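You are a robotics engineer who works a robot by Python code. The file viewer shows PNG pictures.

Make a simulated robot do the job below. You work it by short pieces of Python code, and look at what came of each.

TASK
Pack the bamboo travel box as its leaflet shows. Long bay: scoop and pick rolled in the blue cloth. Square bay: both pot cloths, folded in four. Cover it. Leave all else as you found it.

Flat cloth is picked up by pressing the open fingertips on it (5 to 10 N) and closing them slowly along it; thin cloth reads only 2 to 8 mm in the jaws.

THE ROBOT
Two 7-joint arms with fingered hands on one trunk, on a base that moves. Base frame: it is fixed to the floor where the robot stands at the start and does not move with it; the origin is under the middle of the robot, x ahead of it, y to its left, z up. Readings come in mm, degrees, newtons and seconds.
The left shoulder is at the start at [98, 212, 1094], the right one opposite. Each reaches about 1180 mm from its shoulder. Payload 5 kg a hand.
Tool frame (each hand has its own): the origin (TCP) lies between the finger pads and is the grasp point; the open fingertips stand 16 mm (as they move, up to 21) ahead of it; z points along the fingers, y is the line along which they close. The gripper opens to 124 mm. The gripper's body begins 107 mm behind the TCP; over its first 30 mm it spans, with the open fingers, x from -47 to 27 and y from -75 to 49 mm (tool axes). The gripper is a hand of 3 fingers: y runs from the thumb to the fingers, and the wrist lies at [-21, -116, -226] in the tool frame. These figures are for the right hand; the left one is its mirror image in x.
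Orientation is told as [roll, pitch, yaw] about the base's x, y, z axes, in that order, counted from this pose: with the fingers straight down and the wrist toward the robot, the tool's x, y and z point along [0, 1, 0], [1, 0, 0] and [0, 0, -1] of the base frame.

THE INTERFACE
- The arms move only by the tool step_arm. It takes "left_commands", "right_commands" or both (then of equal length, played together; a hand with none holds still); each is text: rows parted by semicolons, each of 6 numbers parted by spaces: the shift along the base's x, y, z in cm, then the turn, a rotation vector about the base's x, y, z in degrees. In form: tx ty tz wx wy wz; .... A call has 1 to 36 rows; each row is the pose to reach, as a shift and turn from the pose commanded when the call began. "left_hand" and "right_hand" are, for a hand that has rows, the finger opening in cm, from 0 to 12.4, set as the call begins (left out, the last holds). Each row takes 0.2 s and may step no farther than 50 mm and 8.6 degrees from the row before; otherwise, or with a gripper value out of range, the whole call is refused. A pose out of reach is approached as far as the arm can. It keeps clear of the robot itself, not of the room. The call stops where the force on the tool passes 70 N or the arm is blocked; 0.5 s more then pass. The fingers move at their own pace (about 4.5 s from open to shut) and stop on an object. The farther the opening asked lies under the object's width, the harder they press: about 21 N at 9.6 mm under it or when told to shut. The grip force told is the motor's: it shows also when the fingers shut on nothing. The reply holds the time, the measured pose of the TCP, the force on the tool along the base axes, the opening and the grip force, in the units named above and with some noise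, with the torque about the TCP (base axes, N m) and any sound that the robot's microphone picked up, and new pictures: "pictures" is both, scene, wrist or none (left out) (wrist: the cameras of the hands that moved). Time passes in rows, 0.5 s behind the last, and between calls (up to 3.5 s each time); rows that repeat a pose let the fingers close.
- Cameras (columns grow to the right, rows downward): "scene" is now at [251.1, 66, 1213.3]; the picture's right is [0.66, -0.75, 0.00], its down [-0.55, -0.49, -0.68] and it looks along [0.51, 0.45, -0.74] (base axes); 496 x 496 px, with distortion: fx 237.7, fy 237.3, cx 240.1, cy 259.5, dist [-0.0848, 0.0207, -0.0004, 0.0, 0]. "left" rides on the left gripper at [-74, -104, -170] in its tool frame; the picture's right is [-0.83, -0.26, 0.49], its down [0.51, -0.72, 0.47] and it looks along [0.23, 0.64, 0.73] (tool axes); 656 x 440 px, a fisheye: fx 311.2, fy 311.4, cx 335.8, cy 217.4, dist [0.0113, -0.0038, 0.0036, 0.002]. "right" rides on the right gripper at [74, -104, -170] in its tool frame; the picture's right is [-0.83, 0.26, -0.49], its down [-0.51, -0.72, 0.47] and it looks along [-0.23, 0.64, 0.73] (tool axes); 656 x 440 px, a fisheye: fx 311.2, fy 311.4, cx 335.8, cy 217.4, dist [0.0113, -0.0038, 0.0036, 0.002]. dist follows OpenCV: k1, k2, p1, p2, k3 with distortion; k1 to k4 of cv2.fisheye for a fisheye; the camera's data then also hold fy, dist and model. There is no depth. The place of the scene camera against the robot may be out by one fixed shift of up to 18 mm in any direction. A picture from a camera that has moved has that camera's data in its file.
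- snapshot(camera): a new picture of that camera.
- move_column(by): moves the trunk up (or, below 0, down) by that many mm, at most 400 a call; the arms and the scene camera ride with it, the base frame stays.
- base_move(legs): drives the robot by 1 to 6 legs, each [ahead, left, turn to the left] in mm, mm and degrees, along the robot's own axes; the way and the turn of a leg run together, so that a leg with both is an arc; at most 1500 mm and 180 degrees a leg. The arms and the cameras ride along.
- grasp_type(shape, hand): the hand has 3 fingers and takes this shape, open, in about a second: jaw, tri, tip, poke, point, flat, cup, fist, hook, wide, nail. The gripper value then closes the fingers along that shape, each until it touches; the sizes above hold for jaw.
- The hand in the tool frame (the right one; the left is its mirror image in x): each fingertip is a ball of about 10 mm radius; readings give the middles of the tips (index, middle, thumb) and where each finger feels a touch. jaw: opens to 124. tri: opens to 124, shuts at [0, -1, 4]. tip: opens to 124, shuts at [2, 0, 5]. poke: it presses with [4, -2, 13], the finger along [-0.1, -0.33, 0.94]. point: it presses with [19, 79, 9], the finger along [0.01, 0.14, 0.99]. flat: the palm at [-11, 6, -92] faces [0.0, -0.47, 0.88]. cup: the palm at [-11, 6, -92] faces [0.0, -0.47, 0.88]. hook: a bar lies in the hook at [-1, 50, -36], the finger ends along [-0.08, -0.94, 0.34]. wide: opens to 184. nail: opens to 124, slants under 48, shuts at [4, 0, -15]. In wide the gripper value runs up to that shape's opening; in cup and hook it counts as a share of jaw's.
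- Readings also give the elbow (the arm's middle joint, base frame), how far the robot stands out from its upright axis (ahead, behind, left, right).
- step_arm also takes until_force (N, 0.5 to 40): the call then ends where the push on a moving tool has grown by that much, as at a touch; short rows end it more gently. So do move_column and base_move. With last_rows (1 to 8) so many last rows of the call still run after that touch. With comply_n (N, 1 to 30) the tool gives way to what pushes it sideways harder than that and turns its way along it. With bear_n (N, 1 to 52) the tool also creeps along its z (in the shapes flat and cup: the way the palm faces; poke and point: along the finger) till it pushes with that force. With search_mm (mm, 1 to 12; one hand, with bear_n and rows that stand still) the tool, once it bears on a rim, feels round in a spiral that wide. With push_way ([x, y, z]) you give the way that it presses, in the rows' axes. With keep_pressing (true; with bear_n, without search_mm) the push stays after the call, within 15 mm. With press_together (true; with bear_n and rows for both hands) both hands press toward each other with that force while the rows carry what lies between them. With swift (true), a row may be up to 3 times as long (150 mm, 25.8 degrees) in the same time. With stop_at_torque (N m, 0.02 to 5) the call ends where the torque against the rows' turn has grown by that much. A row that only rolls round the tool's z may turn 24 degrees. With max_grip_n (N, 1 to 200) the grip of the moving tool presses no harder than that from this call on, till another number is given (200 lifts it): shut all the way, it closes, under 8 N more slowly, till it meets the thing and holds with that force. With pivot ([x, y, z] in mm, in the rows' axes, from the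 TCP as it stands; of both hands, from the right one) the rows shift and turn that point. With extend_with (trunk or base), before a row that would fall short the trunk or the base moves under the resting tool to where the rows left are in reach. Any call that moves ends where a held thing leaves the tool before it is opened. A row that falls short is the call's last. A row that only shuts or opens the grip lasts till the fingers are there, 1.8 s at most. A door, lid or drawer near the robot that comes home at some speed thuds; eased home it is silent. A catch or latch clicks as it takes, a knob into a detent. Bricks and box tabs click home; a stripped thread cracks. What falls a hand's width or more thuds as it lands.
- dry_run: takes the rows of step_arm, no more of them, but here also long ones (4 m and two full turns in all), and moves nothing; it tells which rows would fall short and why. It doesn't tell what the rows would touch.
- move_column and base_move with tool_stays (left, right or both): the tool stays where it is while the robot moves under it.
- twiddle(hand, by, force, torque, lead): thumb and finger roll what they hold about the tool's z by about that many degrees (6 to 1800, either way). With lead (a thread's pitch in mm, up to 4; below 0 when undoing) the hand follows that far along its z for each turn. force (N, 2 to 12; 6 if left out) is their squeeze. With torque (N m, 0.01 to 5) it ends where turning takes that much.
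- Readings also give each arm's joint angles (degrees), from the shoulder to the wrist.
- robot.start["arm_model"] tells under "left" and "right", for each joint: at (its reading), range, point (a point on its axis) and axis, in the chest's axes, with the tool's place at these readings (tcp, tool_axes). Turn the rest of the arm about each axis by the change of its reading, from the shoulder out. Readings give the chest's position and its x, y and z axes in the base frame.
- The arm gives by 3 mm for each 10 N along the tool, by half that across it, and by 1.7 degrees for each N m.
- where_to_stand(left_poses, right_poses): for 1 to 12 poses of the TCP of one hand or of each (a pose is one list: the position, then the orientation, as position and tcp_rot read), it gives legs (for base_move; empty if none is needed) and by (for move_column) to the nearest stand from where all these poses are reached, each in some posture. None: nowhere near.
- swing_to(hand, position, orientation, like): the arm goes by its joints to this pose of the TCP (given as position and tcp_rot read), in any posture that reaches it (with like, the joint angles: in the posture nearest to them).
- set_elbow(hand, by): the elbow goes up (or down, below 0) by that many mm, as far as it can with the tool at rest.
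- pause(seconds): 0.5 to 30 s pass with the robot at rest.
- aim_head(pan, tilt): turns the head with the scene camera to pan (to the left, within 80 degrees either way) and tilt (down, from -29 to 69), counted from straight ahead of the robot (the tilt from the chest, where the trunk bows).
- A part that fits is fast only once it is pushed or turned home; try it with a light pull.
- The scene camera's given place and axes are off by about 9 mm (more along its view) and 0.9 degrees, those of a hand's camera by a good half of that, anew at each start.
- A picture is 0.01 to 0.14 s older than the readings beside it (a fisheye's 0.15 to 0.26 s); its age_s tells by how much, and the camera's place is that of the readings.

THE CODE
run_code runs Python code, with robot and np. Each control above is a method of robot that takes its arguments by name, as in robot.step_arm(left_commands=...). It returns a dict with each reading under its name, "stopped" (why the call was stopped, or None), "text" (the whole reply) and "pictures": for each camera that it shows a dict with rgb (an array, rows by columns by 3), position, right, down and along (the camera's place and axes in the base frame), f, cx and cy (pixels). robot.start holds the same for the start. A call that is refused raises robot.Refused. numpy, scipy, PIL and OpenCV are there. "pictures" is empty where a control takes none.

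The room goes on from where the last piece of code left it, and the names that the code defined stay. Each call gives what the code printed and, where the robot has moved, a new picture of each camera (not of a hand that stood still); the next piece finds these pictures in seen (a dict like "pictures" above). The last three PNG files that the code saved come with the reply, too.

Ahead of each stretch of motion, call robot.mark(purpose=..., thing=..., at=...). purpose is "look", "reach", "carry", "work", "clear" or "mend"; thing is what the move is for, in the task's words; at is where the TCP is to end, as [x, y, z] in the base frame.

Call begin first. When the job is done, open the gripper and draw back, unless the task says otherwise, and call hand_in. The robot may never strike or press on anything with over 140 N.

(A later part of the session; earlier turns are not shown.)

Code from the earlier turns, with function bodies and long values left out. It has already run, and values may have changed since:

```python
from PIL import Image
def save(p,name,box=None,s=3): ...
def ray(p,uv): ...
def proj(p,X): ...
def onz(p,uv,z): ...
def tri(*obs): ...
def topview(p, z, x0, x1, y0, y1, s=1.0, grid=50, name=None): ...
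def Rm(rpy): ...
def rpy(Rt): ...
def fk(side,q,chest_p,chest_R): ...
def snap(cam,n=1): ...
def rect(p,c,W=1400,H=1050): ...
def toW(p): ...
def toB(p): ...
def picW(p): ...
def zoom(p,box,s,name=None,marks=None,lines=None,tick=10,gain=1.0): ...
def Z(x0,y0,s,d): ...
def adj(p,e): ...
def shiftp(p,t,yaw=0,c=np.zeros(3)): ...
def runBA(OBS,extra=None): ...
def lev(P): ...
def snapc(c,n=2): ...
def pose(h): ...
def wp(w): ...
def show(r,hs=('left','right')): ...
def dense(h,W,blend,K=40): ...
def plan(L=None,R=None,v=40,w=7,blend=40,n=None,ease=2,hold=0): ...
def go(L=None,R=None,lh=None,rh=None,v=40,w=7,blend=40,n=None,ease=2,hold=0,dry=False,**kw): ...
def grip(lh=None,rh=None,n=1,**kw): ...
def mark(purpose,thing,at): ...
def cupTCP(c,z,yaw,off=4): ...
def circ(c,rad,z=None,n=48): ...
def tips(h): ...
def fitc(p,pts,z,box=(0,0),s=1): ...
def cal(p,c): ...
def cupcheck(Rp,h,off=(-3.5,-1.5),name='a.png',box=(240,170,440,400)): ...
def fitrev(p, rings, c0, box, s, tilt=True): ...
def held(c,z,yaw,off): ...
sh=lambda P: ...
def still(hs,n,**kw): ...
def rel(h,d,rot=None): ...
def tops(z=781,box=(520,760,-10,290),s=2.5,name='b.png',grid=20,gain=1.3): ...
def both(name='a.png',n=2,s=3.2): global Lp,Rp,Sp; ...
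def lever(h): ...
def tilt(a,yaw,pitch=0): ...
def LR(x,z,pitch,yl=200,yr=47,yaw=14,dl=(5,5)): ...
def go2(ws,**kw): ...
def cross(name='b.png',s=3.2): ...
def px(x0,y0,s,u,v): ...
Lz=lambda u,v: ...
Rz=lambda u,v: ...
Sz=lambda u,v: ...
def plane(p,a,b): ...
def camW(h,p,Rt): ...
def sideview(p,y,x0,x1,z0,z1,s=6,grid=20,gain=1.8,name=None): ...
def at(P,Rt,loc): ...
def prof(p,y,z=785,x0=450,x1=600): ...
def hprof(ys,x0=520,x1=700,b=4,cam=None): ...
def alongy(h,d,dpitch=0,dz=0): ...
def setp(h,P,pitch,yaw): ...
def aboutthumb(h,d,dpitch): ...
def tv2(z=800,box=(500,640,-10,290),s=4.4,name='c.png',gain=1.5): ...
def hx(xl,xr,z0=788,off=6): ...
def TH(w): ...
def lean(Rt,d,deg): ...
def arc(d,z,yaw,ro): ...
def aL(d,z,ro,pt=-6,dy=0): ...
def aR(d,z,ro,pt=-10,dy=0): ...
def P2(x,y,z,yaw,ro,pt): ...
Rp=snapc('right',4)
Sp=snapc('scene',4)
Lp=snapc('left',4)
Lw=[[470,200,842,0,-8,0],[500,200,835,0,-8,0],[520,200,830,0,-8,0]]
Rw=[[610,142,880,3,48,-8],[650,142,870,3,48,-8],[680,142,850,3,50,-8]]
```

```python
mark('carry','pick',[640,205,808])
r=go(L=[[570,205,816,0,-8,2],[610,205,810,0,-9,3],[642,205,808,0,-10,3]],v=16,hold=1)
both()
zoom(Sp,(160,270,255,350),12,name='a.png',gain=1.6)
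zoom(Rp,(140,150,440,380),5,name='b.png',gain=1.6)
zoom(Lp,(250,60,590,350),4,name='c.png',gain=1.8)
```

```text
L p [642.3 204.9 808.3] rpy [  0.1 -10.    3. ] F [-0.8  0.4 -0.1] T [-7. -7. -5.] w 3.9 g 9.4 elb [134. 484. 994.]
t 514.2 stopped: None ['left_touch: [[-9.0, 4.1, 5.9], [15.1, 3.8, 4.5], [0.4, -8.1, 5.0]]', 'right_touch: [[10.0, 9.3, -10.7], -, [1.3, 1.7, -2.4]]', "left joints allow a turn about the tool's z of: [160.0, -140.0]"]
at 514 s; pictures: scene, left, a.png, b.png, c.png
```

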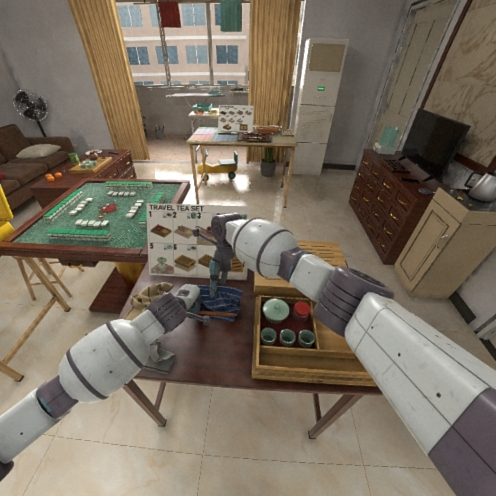

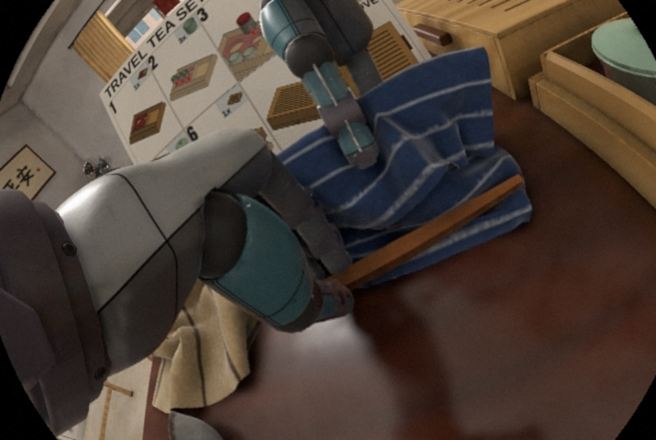

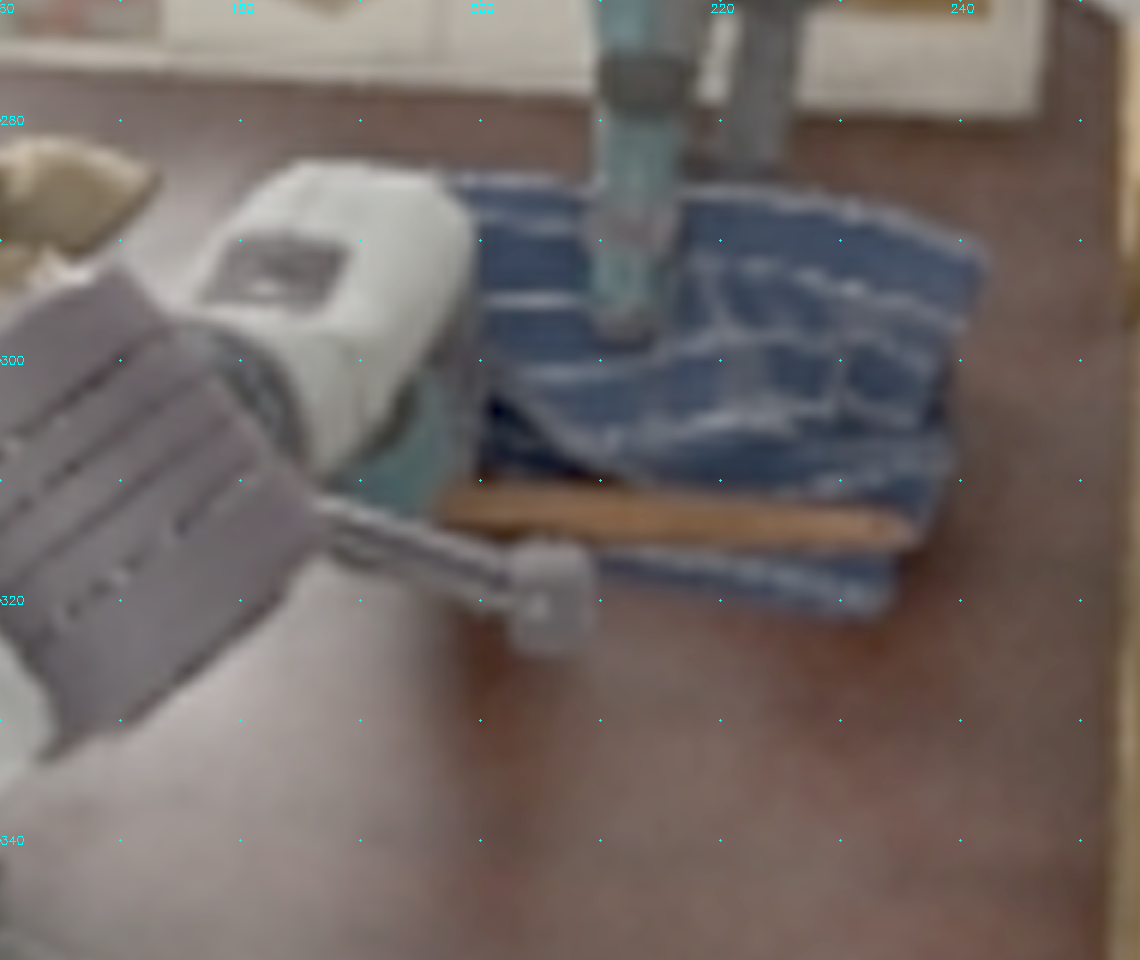

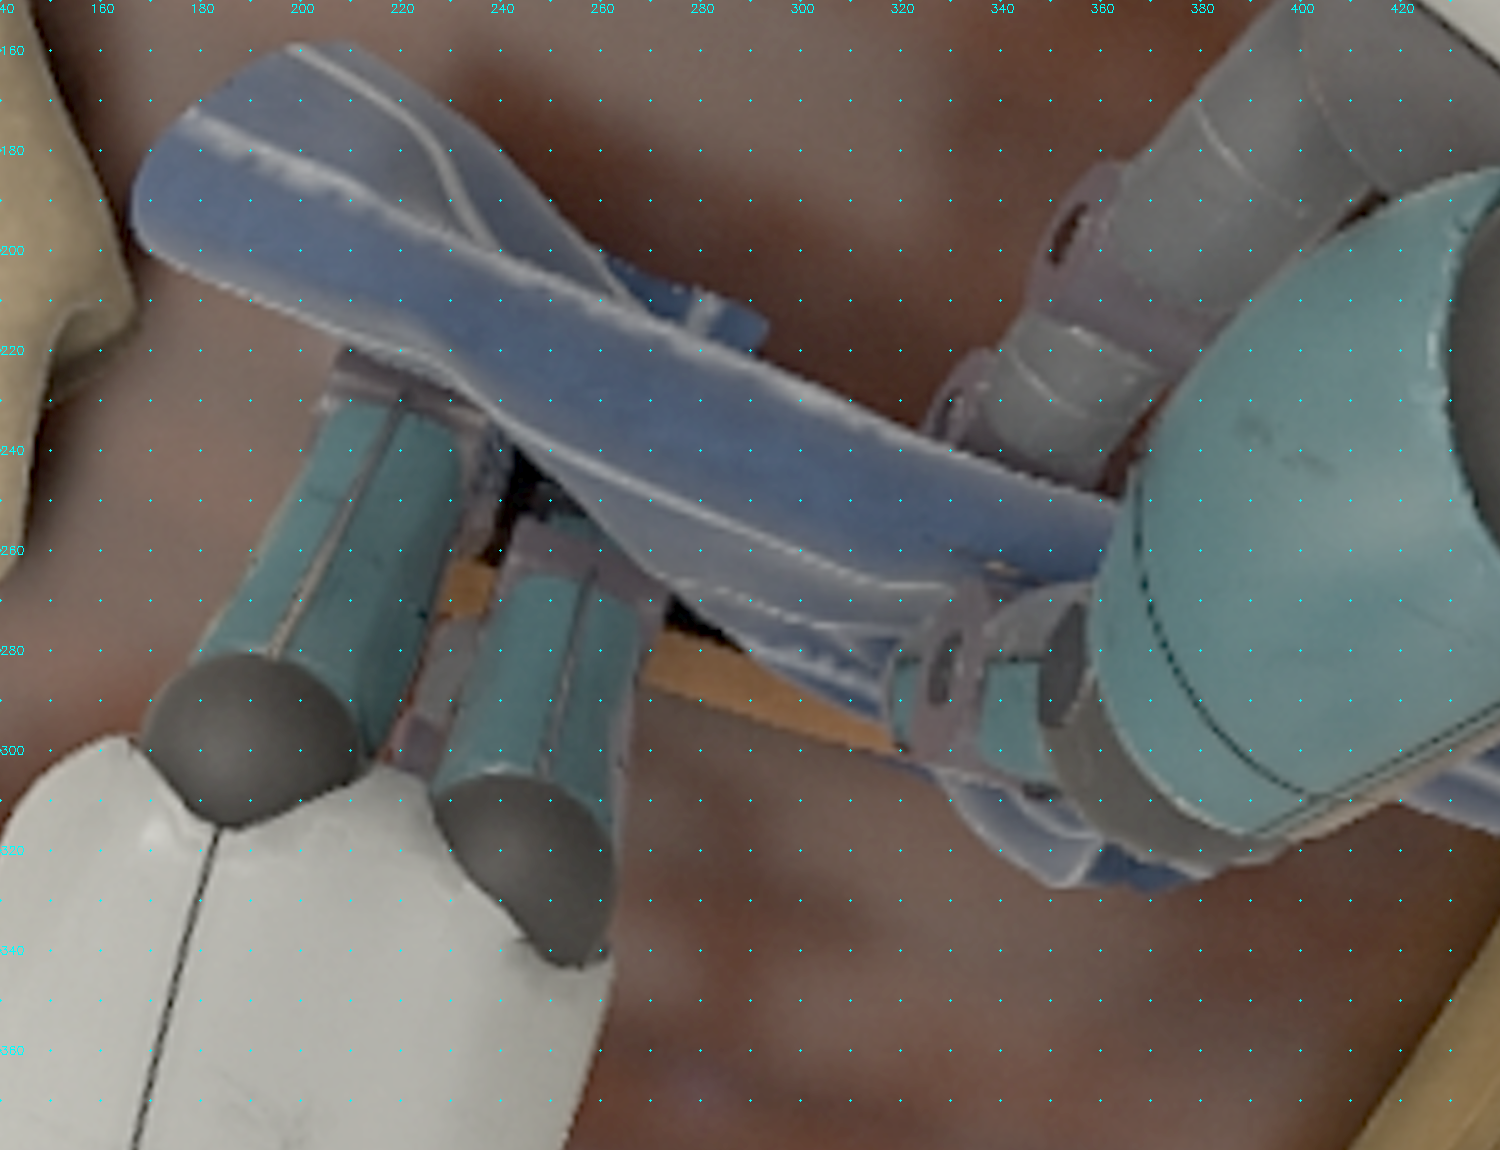

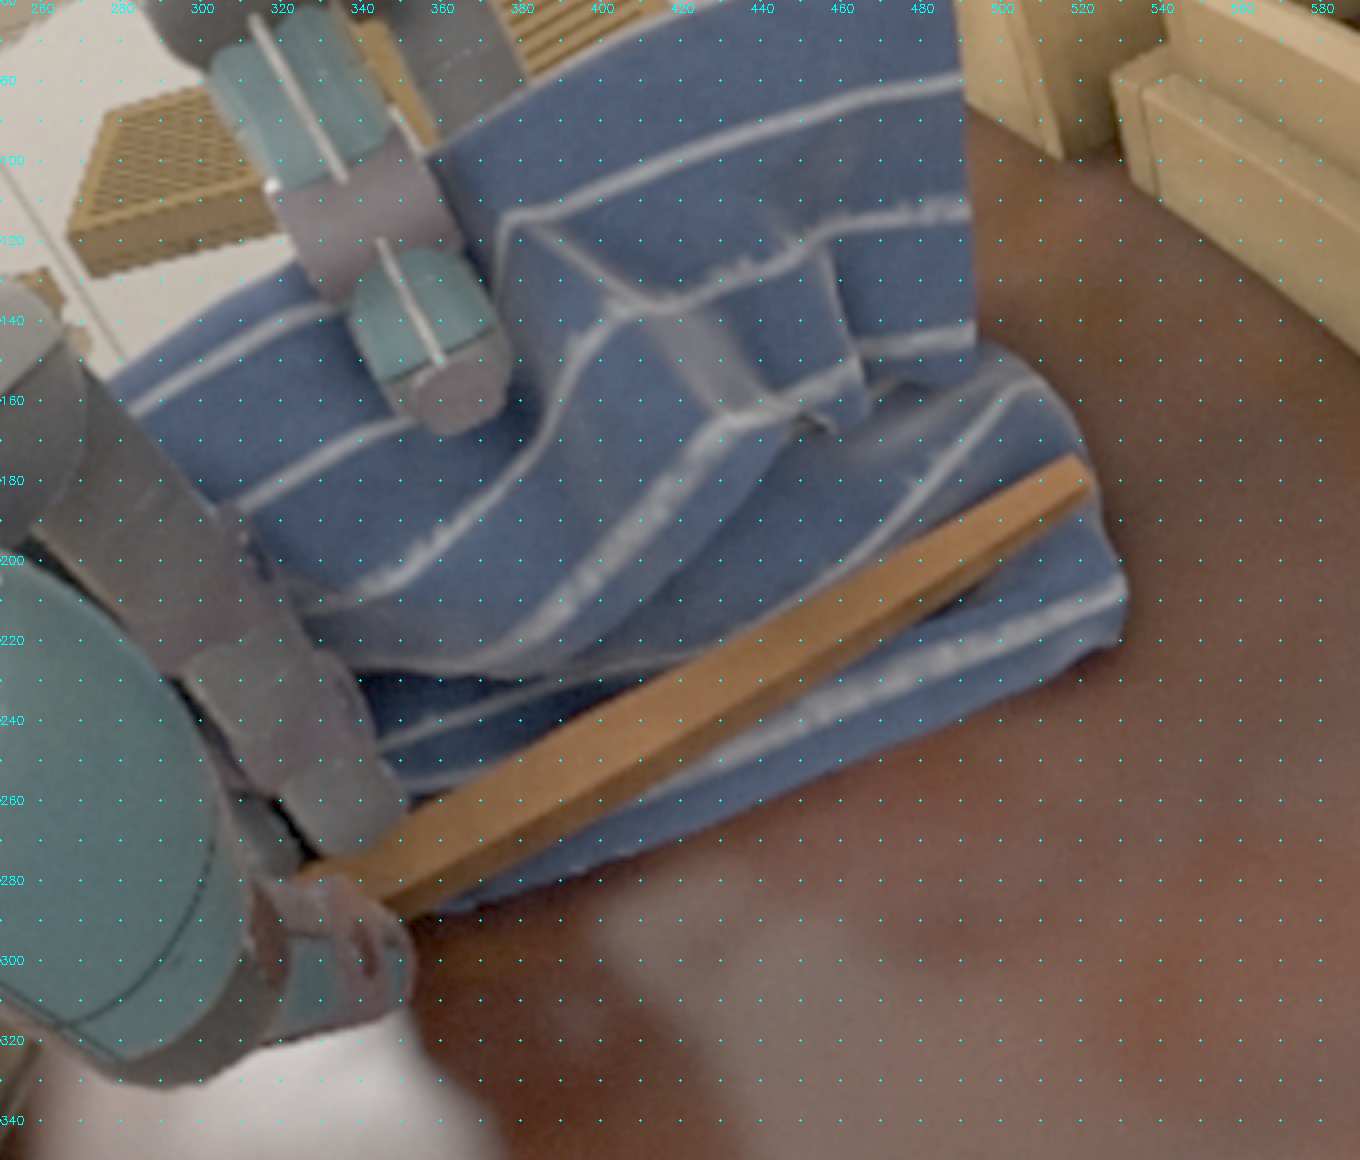

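```python
mark('mend','blue cloth with scoop',[380,132,835])
Lw=[[605,225,835,0,-10,3],[590,380,910,0,-6,3],[600,400,925,0,-5,3],[600,400,925,0,-5,3],[600,400,925,0,-5,3]]
Rw=[[680,142,858,3,50,-8],[660,138,895,3,48,-8],[520,132,905,3,45,-6],[385,132,895,3,42,-5],[372,132,840,3,45,-5]]
go(L=Lw,R=Rw,v=36,dry=True)
r=go(L=Lw,R=Rw,v=[24,40,40,40,24],hold=1)
both()
zoom(Sp,(140,330,260,440),10,name='a.png',gain=1.6)
zoom(Rp,(100,130,520,400),3.5,name='b.png',gain=1.6)
```

```text
DRY [17, 17] every row is in reach
left fingertips at the last pose, as now bent (base frame): [[1133.0, 718.0, 921.0], [1156.0, 724.0, 921.0], [1136.0, 747.0, 919.0]]
right fingertips at the last pose, as now bent (base frame): [[840.0, 898.0, 830.0], [815.0, 899.0, 833.0], [829.0, 908.0, 844.0]]
L p [600.3 399.7 924.9] rpy [-0.1 -4.9  3.1] F [ 0.1  0.4 -0.6] T [-6. -2. -4.] w 3.9 g 10.1 elb [  81.  635. 1155.]
R p [371.2 132.2 840.5] rpy [ 3.2 45.4 -4.8] F [0.7 1.4 0. ] T [-23.   7.  11.] w 0.0 g 6.3 elb [ 349. -340. 1052.]
t 518.4 stopped: None ['left_touch: [[-9.2, 3.8, 4.6], [15.1, 3.6, 4.9], [1.5, -8.3, 4.8]]', 'right_touch: [[9.6, 8.2, -10.4], -, [2.3, -8.4, -26.6]]', "left joints allow a turn about the tool's z of: [210.0, -70.0]", "right joints allow a turn about the tool's z of: [100.0, -240.0]"]
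at 520 s; pictures: scene, right, left, a.png, b.png
```

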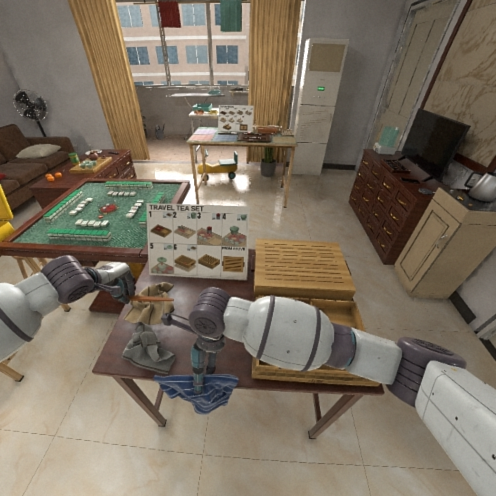

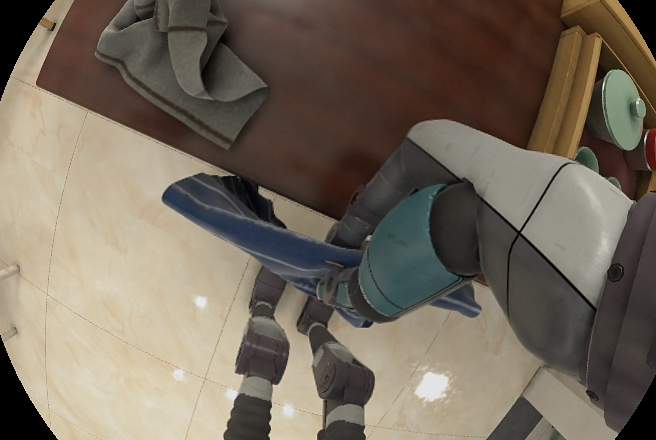

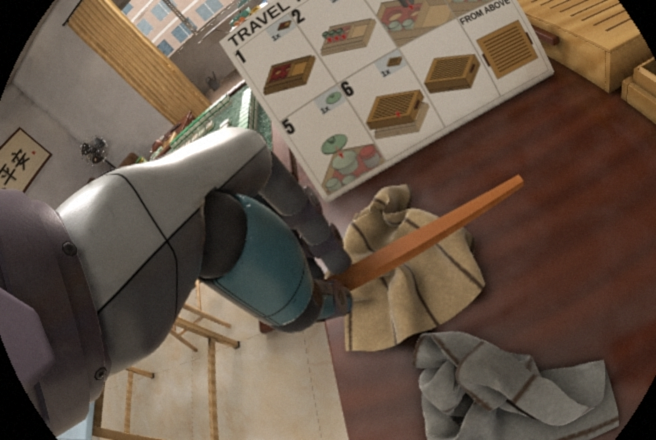

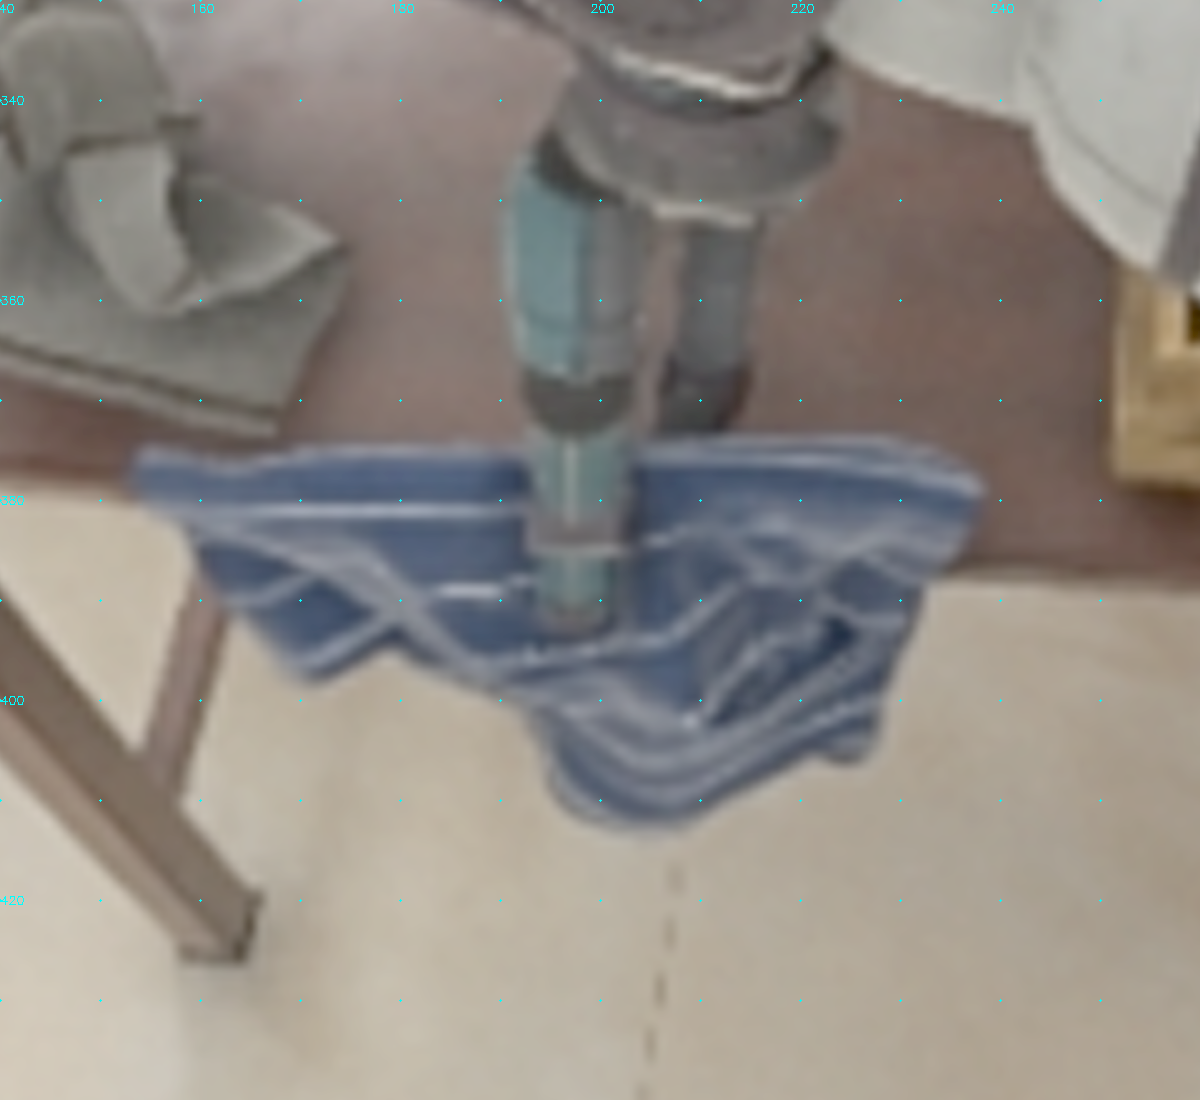

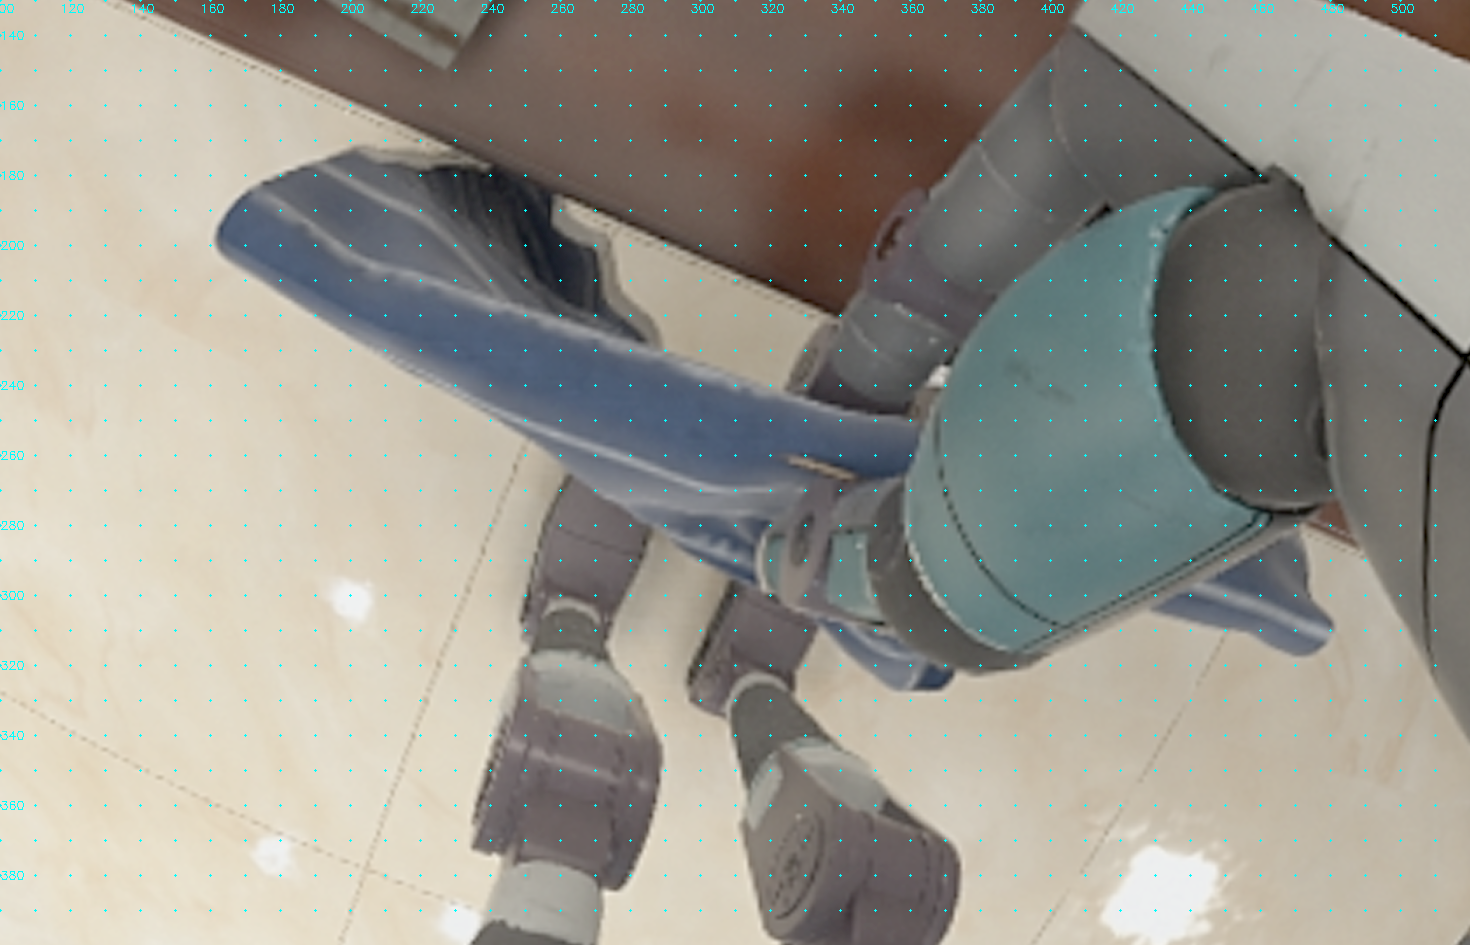

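```python
mark('carry','blue cloth with scoop',[545,128,812])
r=go(R=[[375,130,822,2,48,-5],[420,128,816,2,50,-5],[480,128,814,1,50,-5],[545,128,812,1,50,-5]],v=18,hold=1)
both()
zoom(Sp,(140,300,260,400),10,name='a.png',gain=1.6)
zoom(Rp,(100,130,520,420),3.5,name='b.png',gain=1.6)
```

```text
R p [545.6 127.6 811.9] rpy [ 0.6 49.7 -5.3] F [0.4 1.5 0.2] T [-24.   2.  11.] w 0.0 g 7.0 elb [ 400. -275. 1092.]
t 522.9 stopped: None ['left_touch: [[-9.1, 4.1, 5.3], [15.2, 3.6, 5.2], [0.4, -8.3, 4.6]]', 'right_touch: [[9.3, 8.2, -9.8], -, [2.3, -7.7, -26.2]]', "right joints allow a turn about the tool's z of: [80.0, -120.0]"]
at 523 s; pictures: scene, right, a.png, b.png
```

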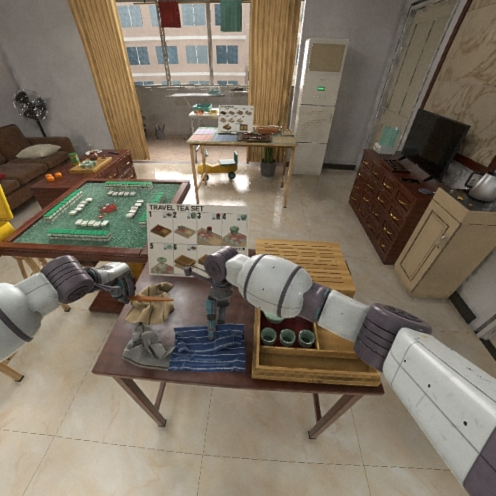

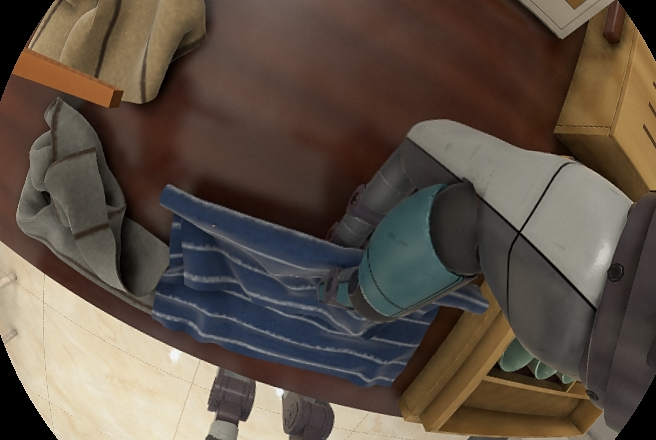

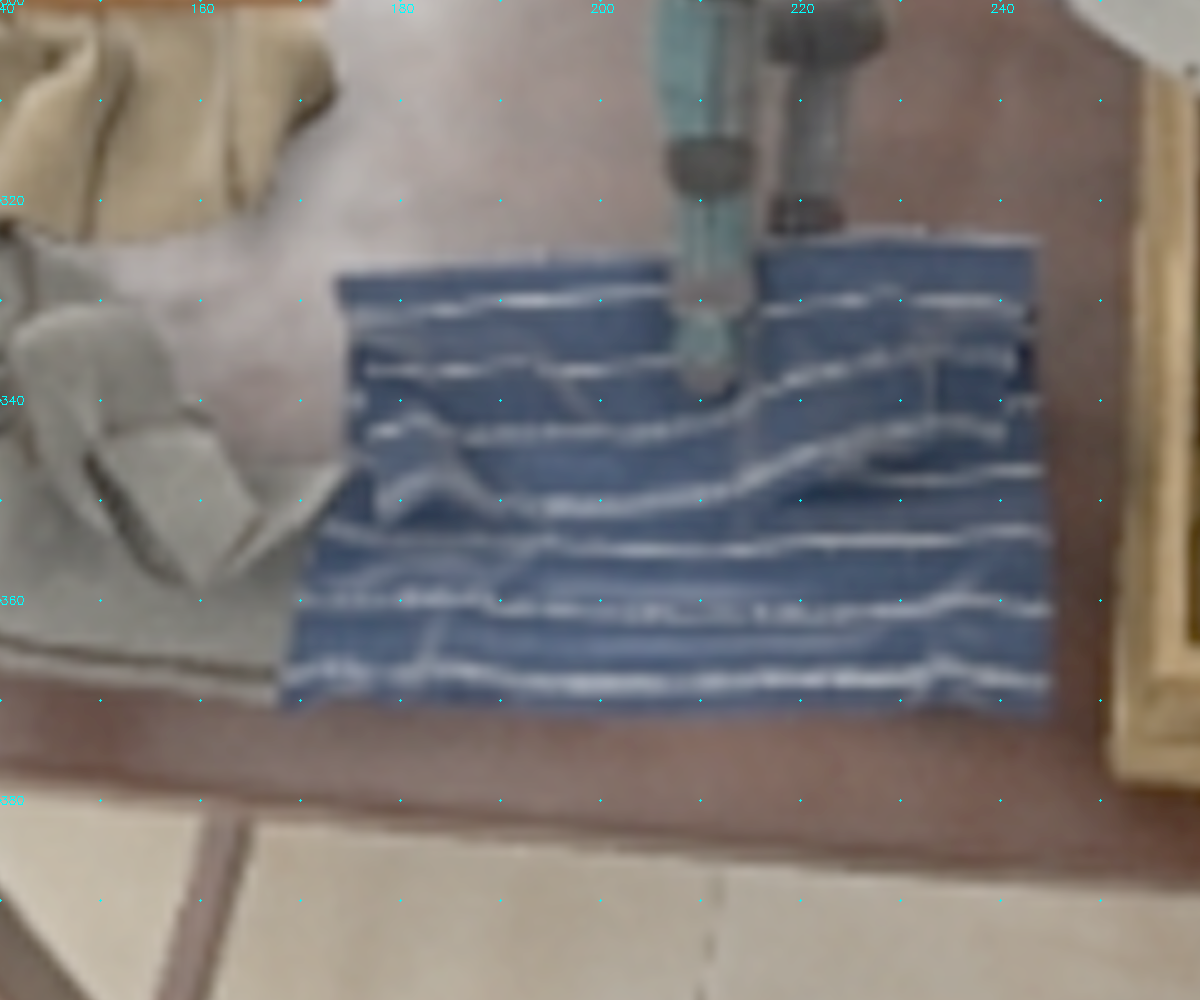

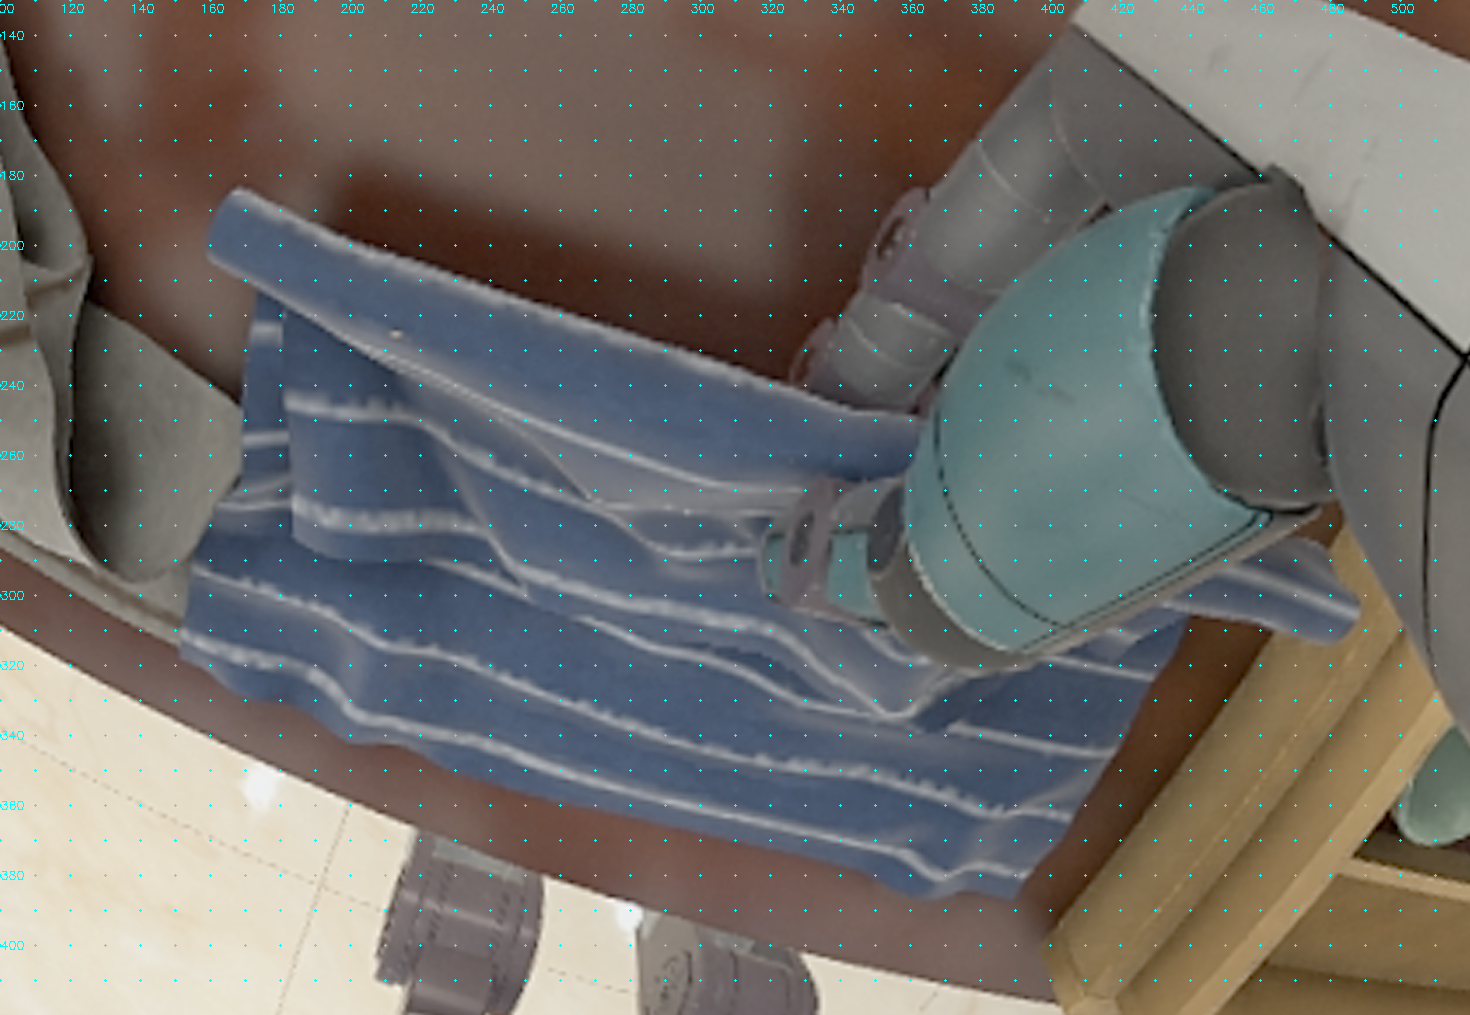

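```python
mark('carry','pick',[484,197,807])
Lw=[[470,370,905,0,-10,4],[450,230,860,0,-14,4],[455,197,815,0,-14,4],[484,197,807,0,-14,4]]
Rw=[[545,128,812,1,50,-5],[541,128,822,1,53,-5],[535,128,832,1,56,-5],[534,128,834,1,57,-5]]
go(L=Lw,R=Rw,v=36,dry=True)
r=go(L=Lw,R=Rw,v=[40,40,24,12],hold=1)
both()
zoom(Sp,(140,300,260,400),10,name='a.png',gain=1.6)
zoom(Rp,(100,130,520,420),3.5,name='b.png',gain=1.6)
zoom(Lp,(250,60,590,350),4,name='c.png',gain=1.8)
```

```text
DRY [12, 12] every row is in reach
left fingertips at the last pose, as now bent (base frame): [[911.0, 790.0, 805.0], [934.0, 796.0, 805.0], [914.0, 818.0, 799.0]]
right fingertips at the last pose, as now bent (base frame): [[868.0, 742.0, 822.0], [844.0, 741.0, 827.0], [859.0, 749.0, 839.0]]
L p [484.  197.3 807.2] rpy [ -0.1 -14.    3.9] F [ 0.1  0.5 -0.4] T [-6.  0. -8.] w 3.9 g 9.3 elb [  -1.  517. 1001.]
R p [534.2 128.3 833.9] rpy [ 0.9 56.8 -5.3] F [ 0.8  2.1 -0.2] T [-28.  11.  20.] w 0.0 g 5.5 elb [ 401. -268. 1094.]
t 526.4 stopped: None ['left_touch: [[-8.9, 3.9, 4.2], [15.0, 4.4, 6.2], [1.3, -8.3, 5.0]]', 'right_touch: [[9.1, 8.1, -10.3], -, [1.8, -0.3, -1.6]]', "left joints allow a turn about the tool's z of: [300.0, -90.0]", "right joints allow a turn about the tool's z of: [80.0, -120.0]"]
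at 527 s; pictures: scene, right, left, a.png, b.png, c.png
```

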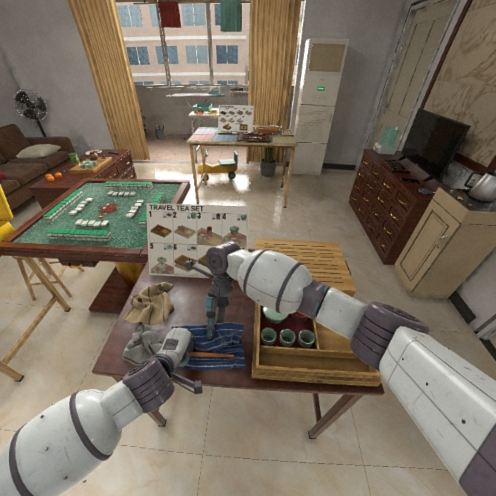

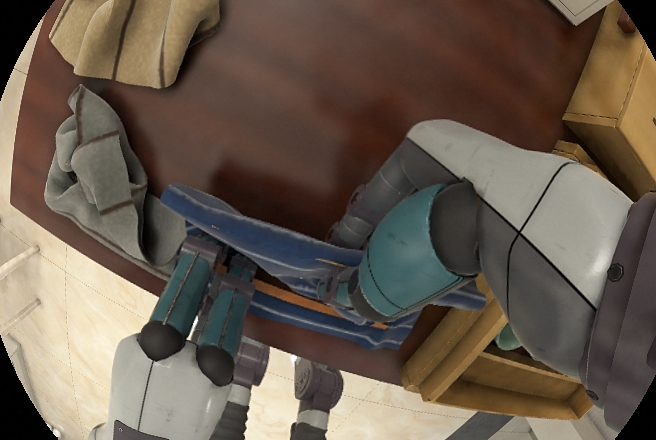

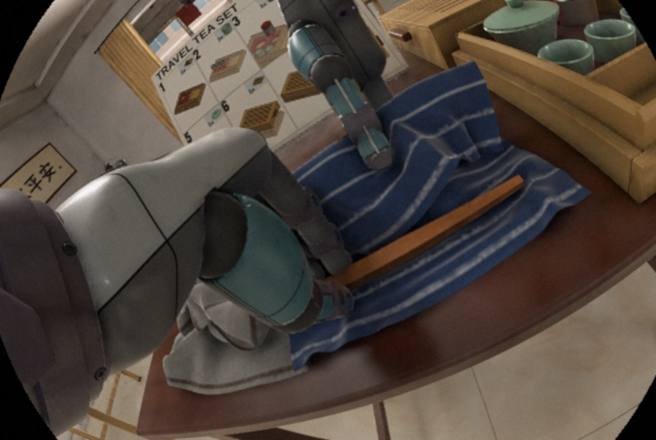

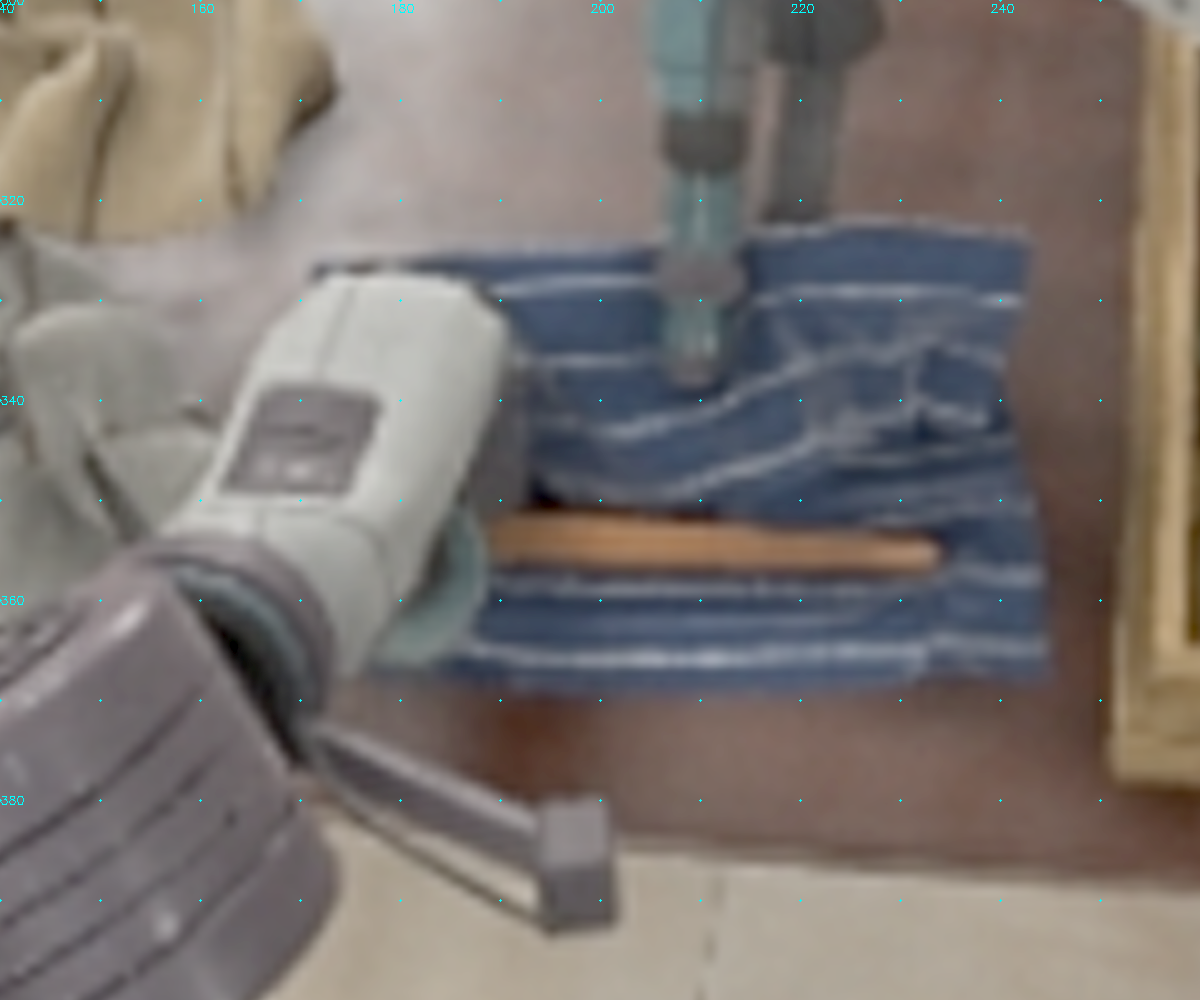

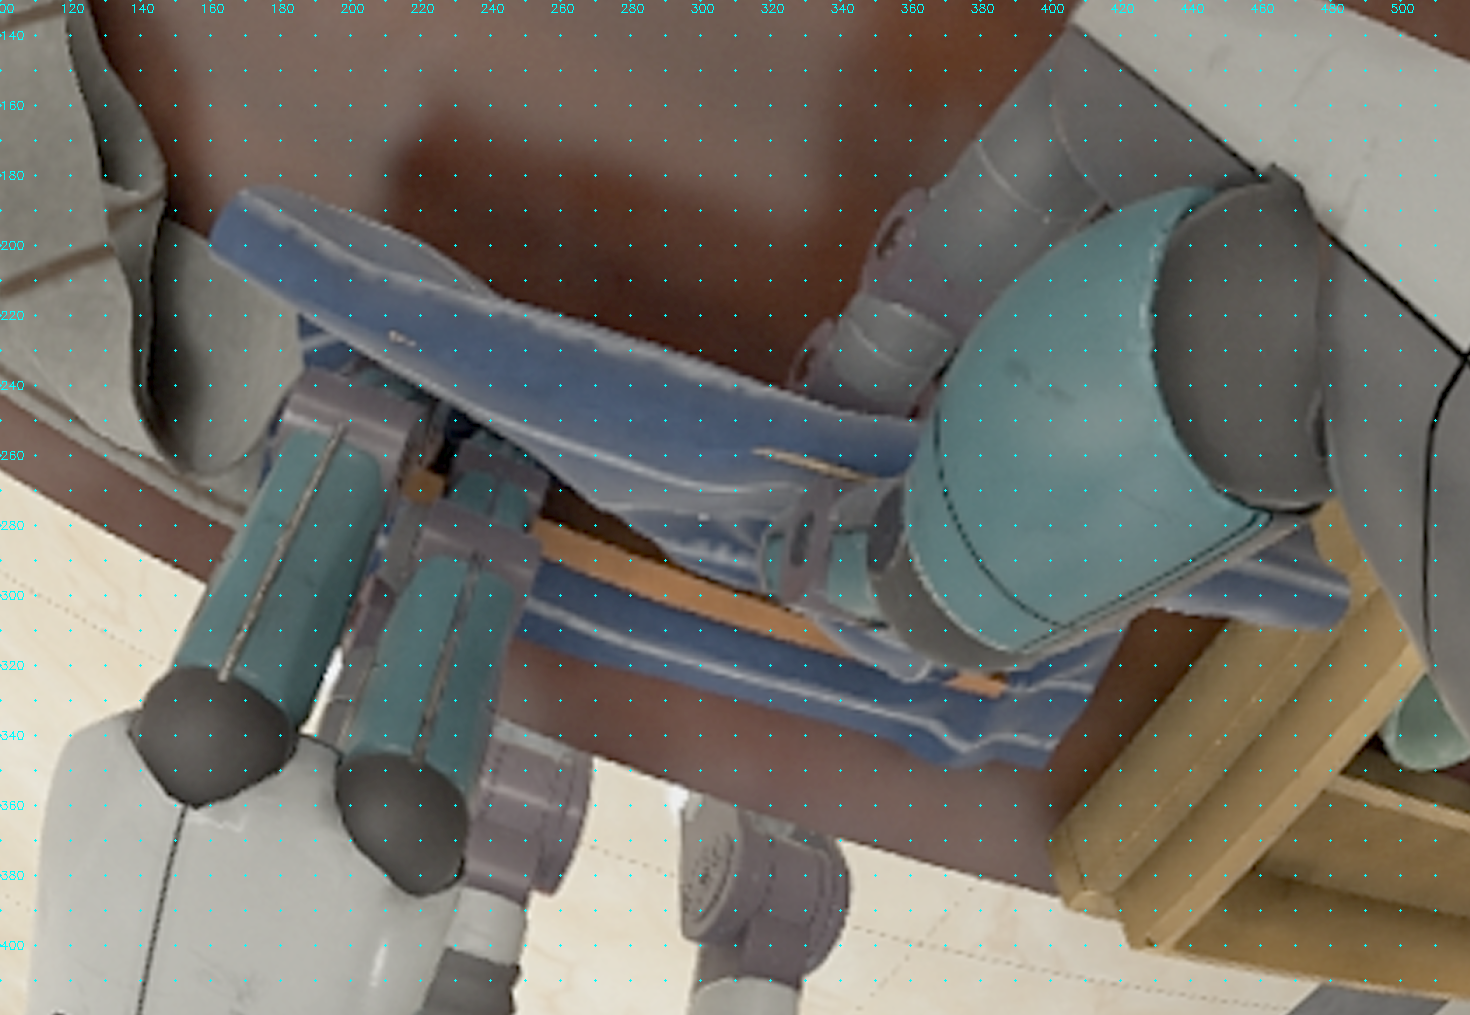

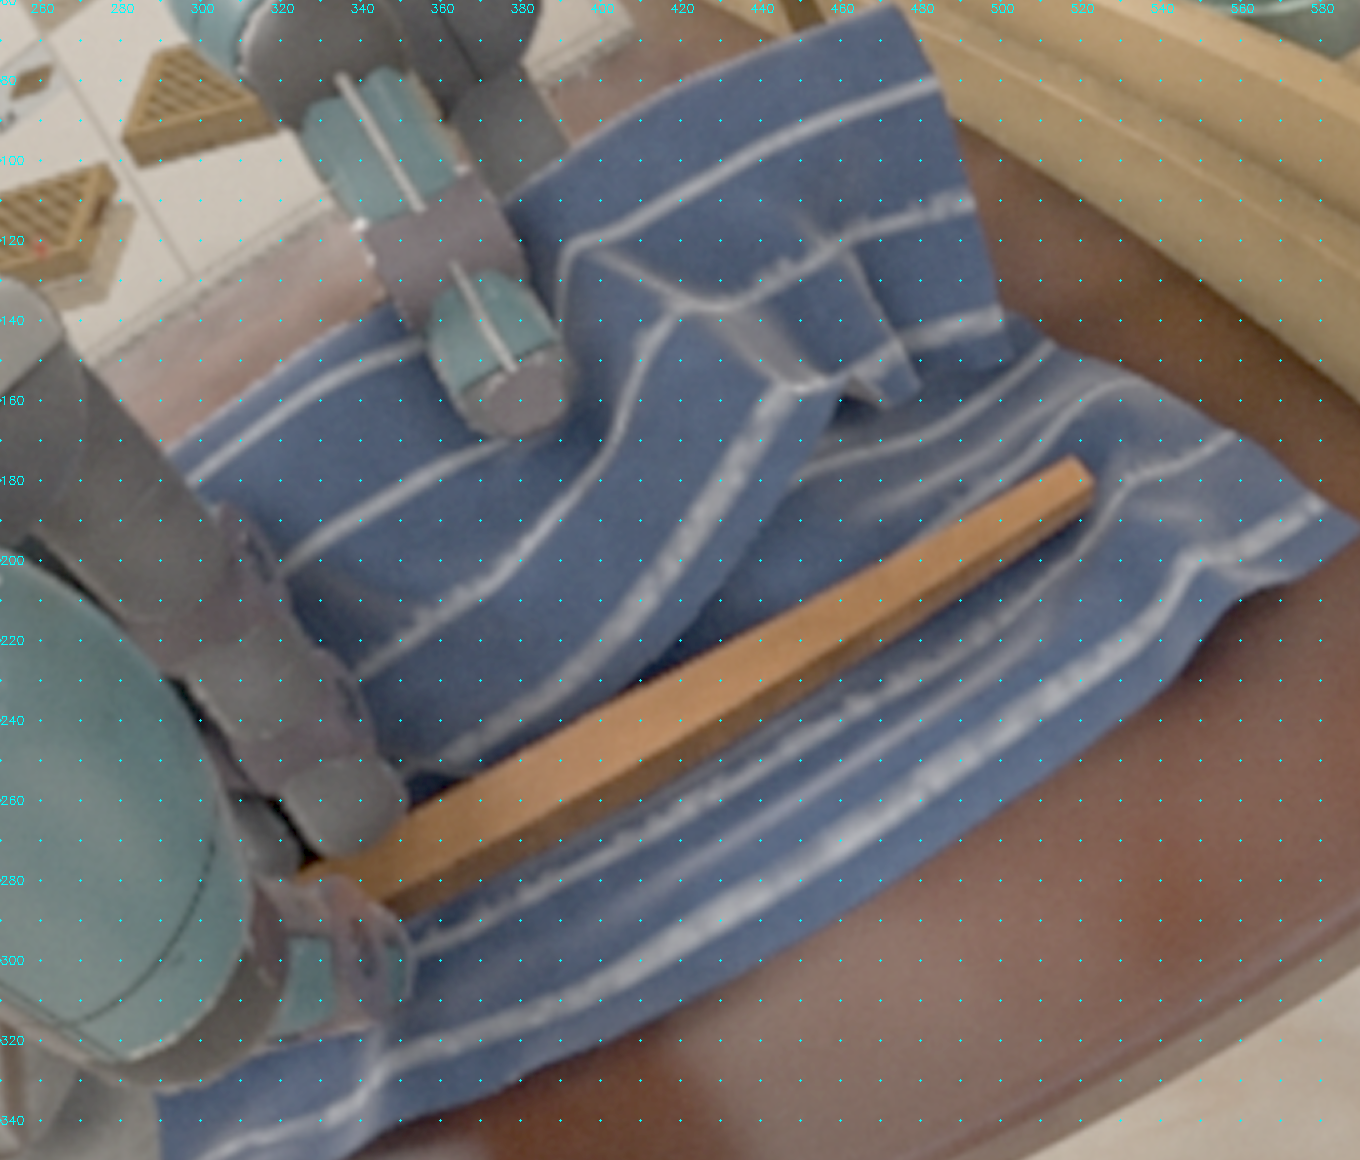

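```python
mark('carry','pick',[514,197,806])
Lw=[[498,197,805.5,0,-16,6],[507,197,805.5,0,-18,6],[515,197,806,0,-20,6]]
Rw=[[532,128,834,1,57,-5],[535,128,822,1,55,-5],[541,128,810,0,52,-5]]
r=go(L=Lw,R=Rw,v=7,hold=1)
both()
zoom(Sp,(140,300,260,400),10,name='a.png',gain=1.6)
zoom(Rp,(100,130,520,420),3.5,name='b.png',gain=1.6)
zoom(Lp,(250,60,620,380),4,name='c.png',gain=1.8)
```

```text
L p [514.6 196.4 806.7] rpy [  0.  -19.8   6. ] F [-2.   0.4  3.1] T [-4.  7. -7.] w 3.9 g 10.8 elb [ -1. 495. 983.]
R p [540.  128.2 809.6] rpy [ 0.5 52.2 -4.5] F [0.9 1.5 0.2] T [-27.  -1.   9.] w 0.0 g 12.0 elb [ 398. -268. 1089.]
t 528.5 stopped: None ['left_touch: [[-8.2, 4.3, 5.4], [15.8, 3.4, 5.0], [-0.3, -11.4, 7.5]]', 'right_touch: [[10.0, 8.1, -11.2], -, [1.1, 0.5, -2.7]]', "left joints allow a turn about the tool's z of: [300.0, -80.0]", "right joints allow a turn about the tool's z of: [80.0, -120.0]"]
at 529 s; pictures: scene, right, left, a.png, b.png, c.png
```

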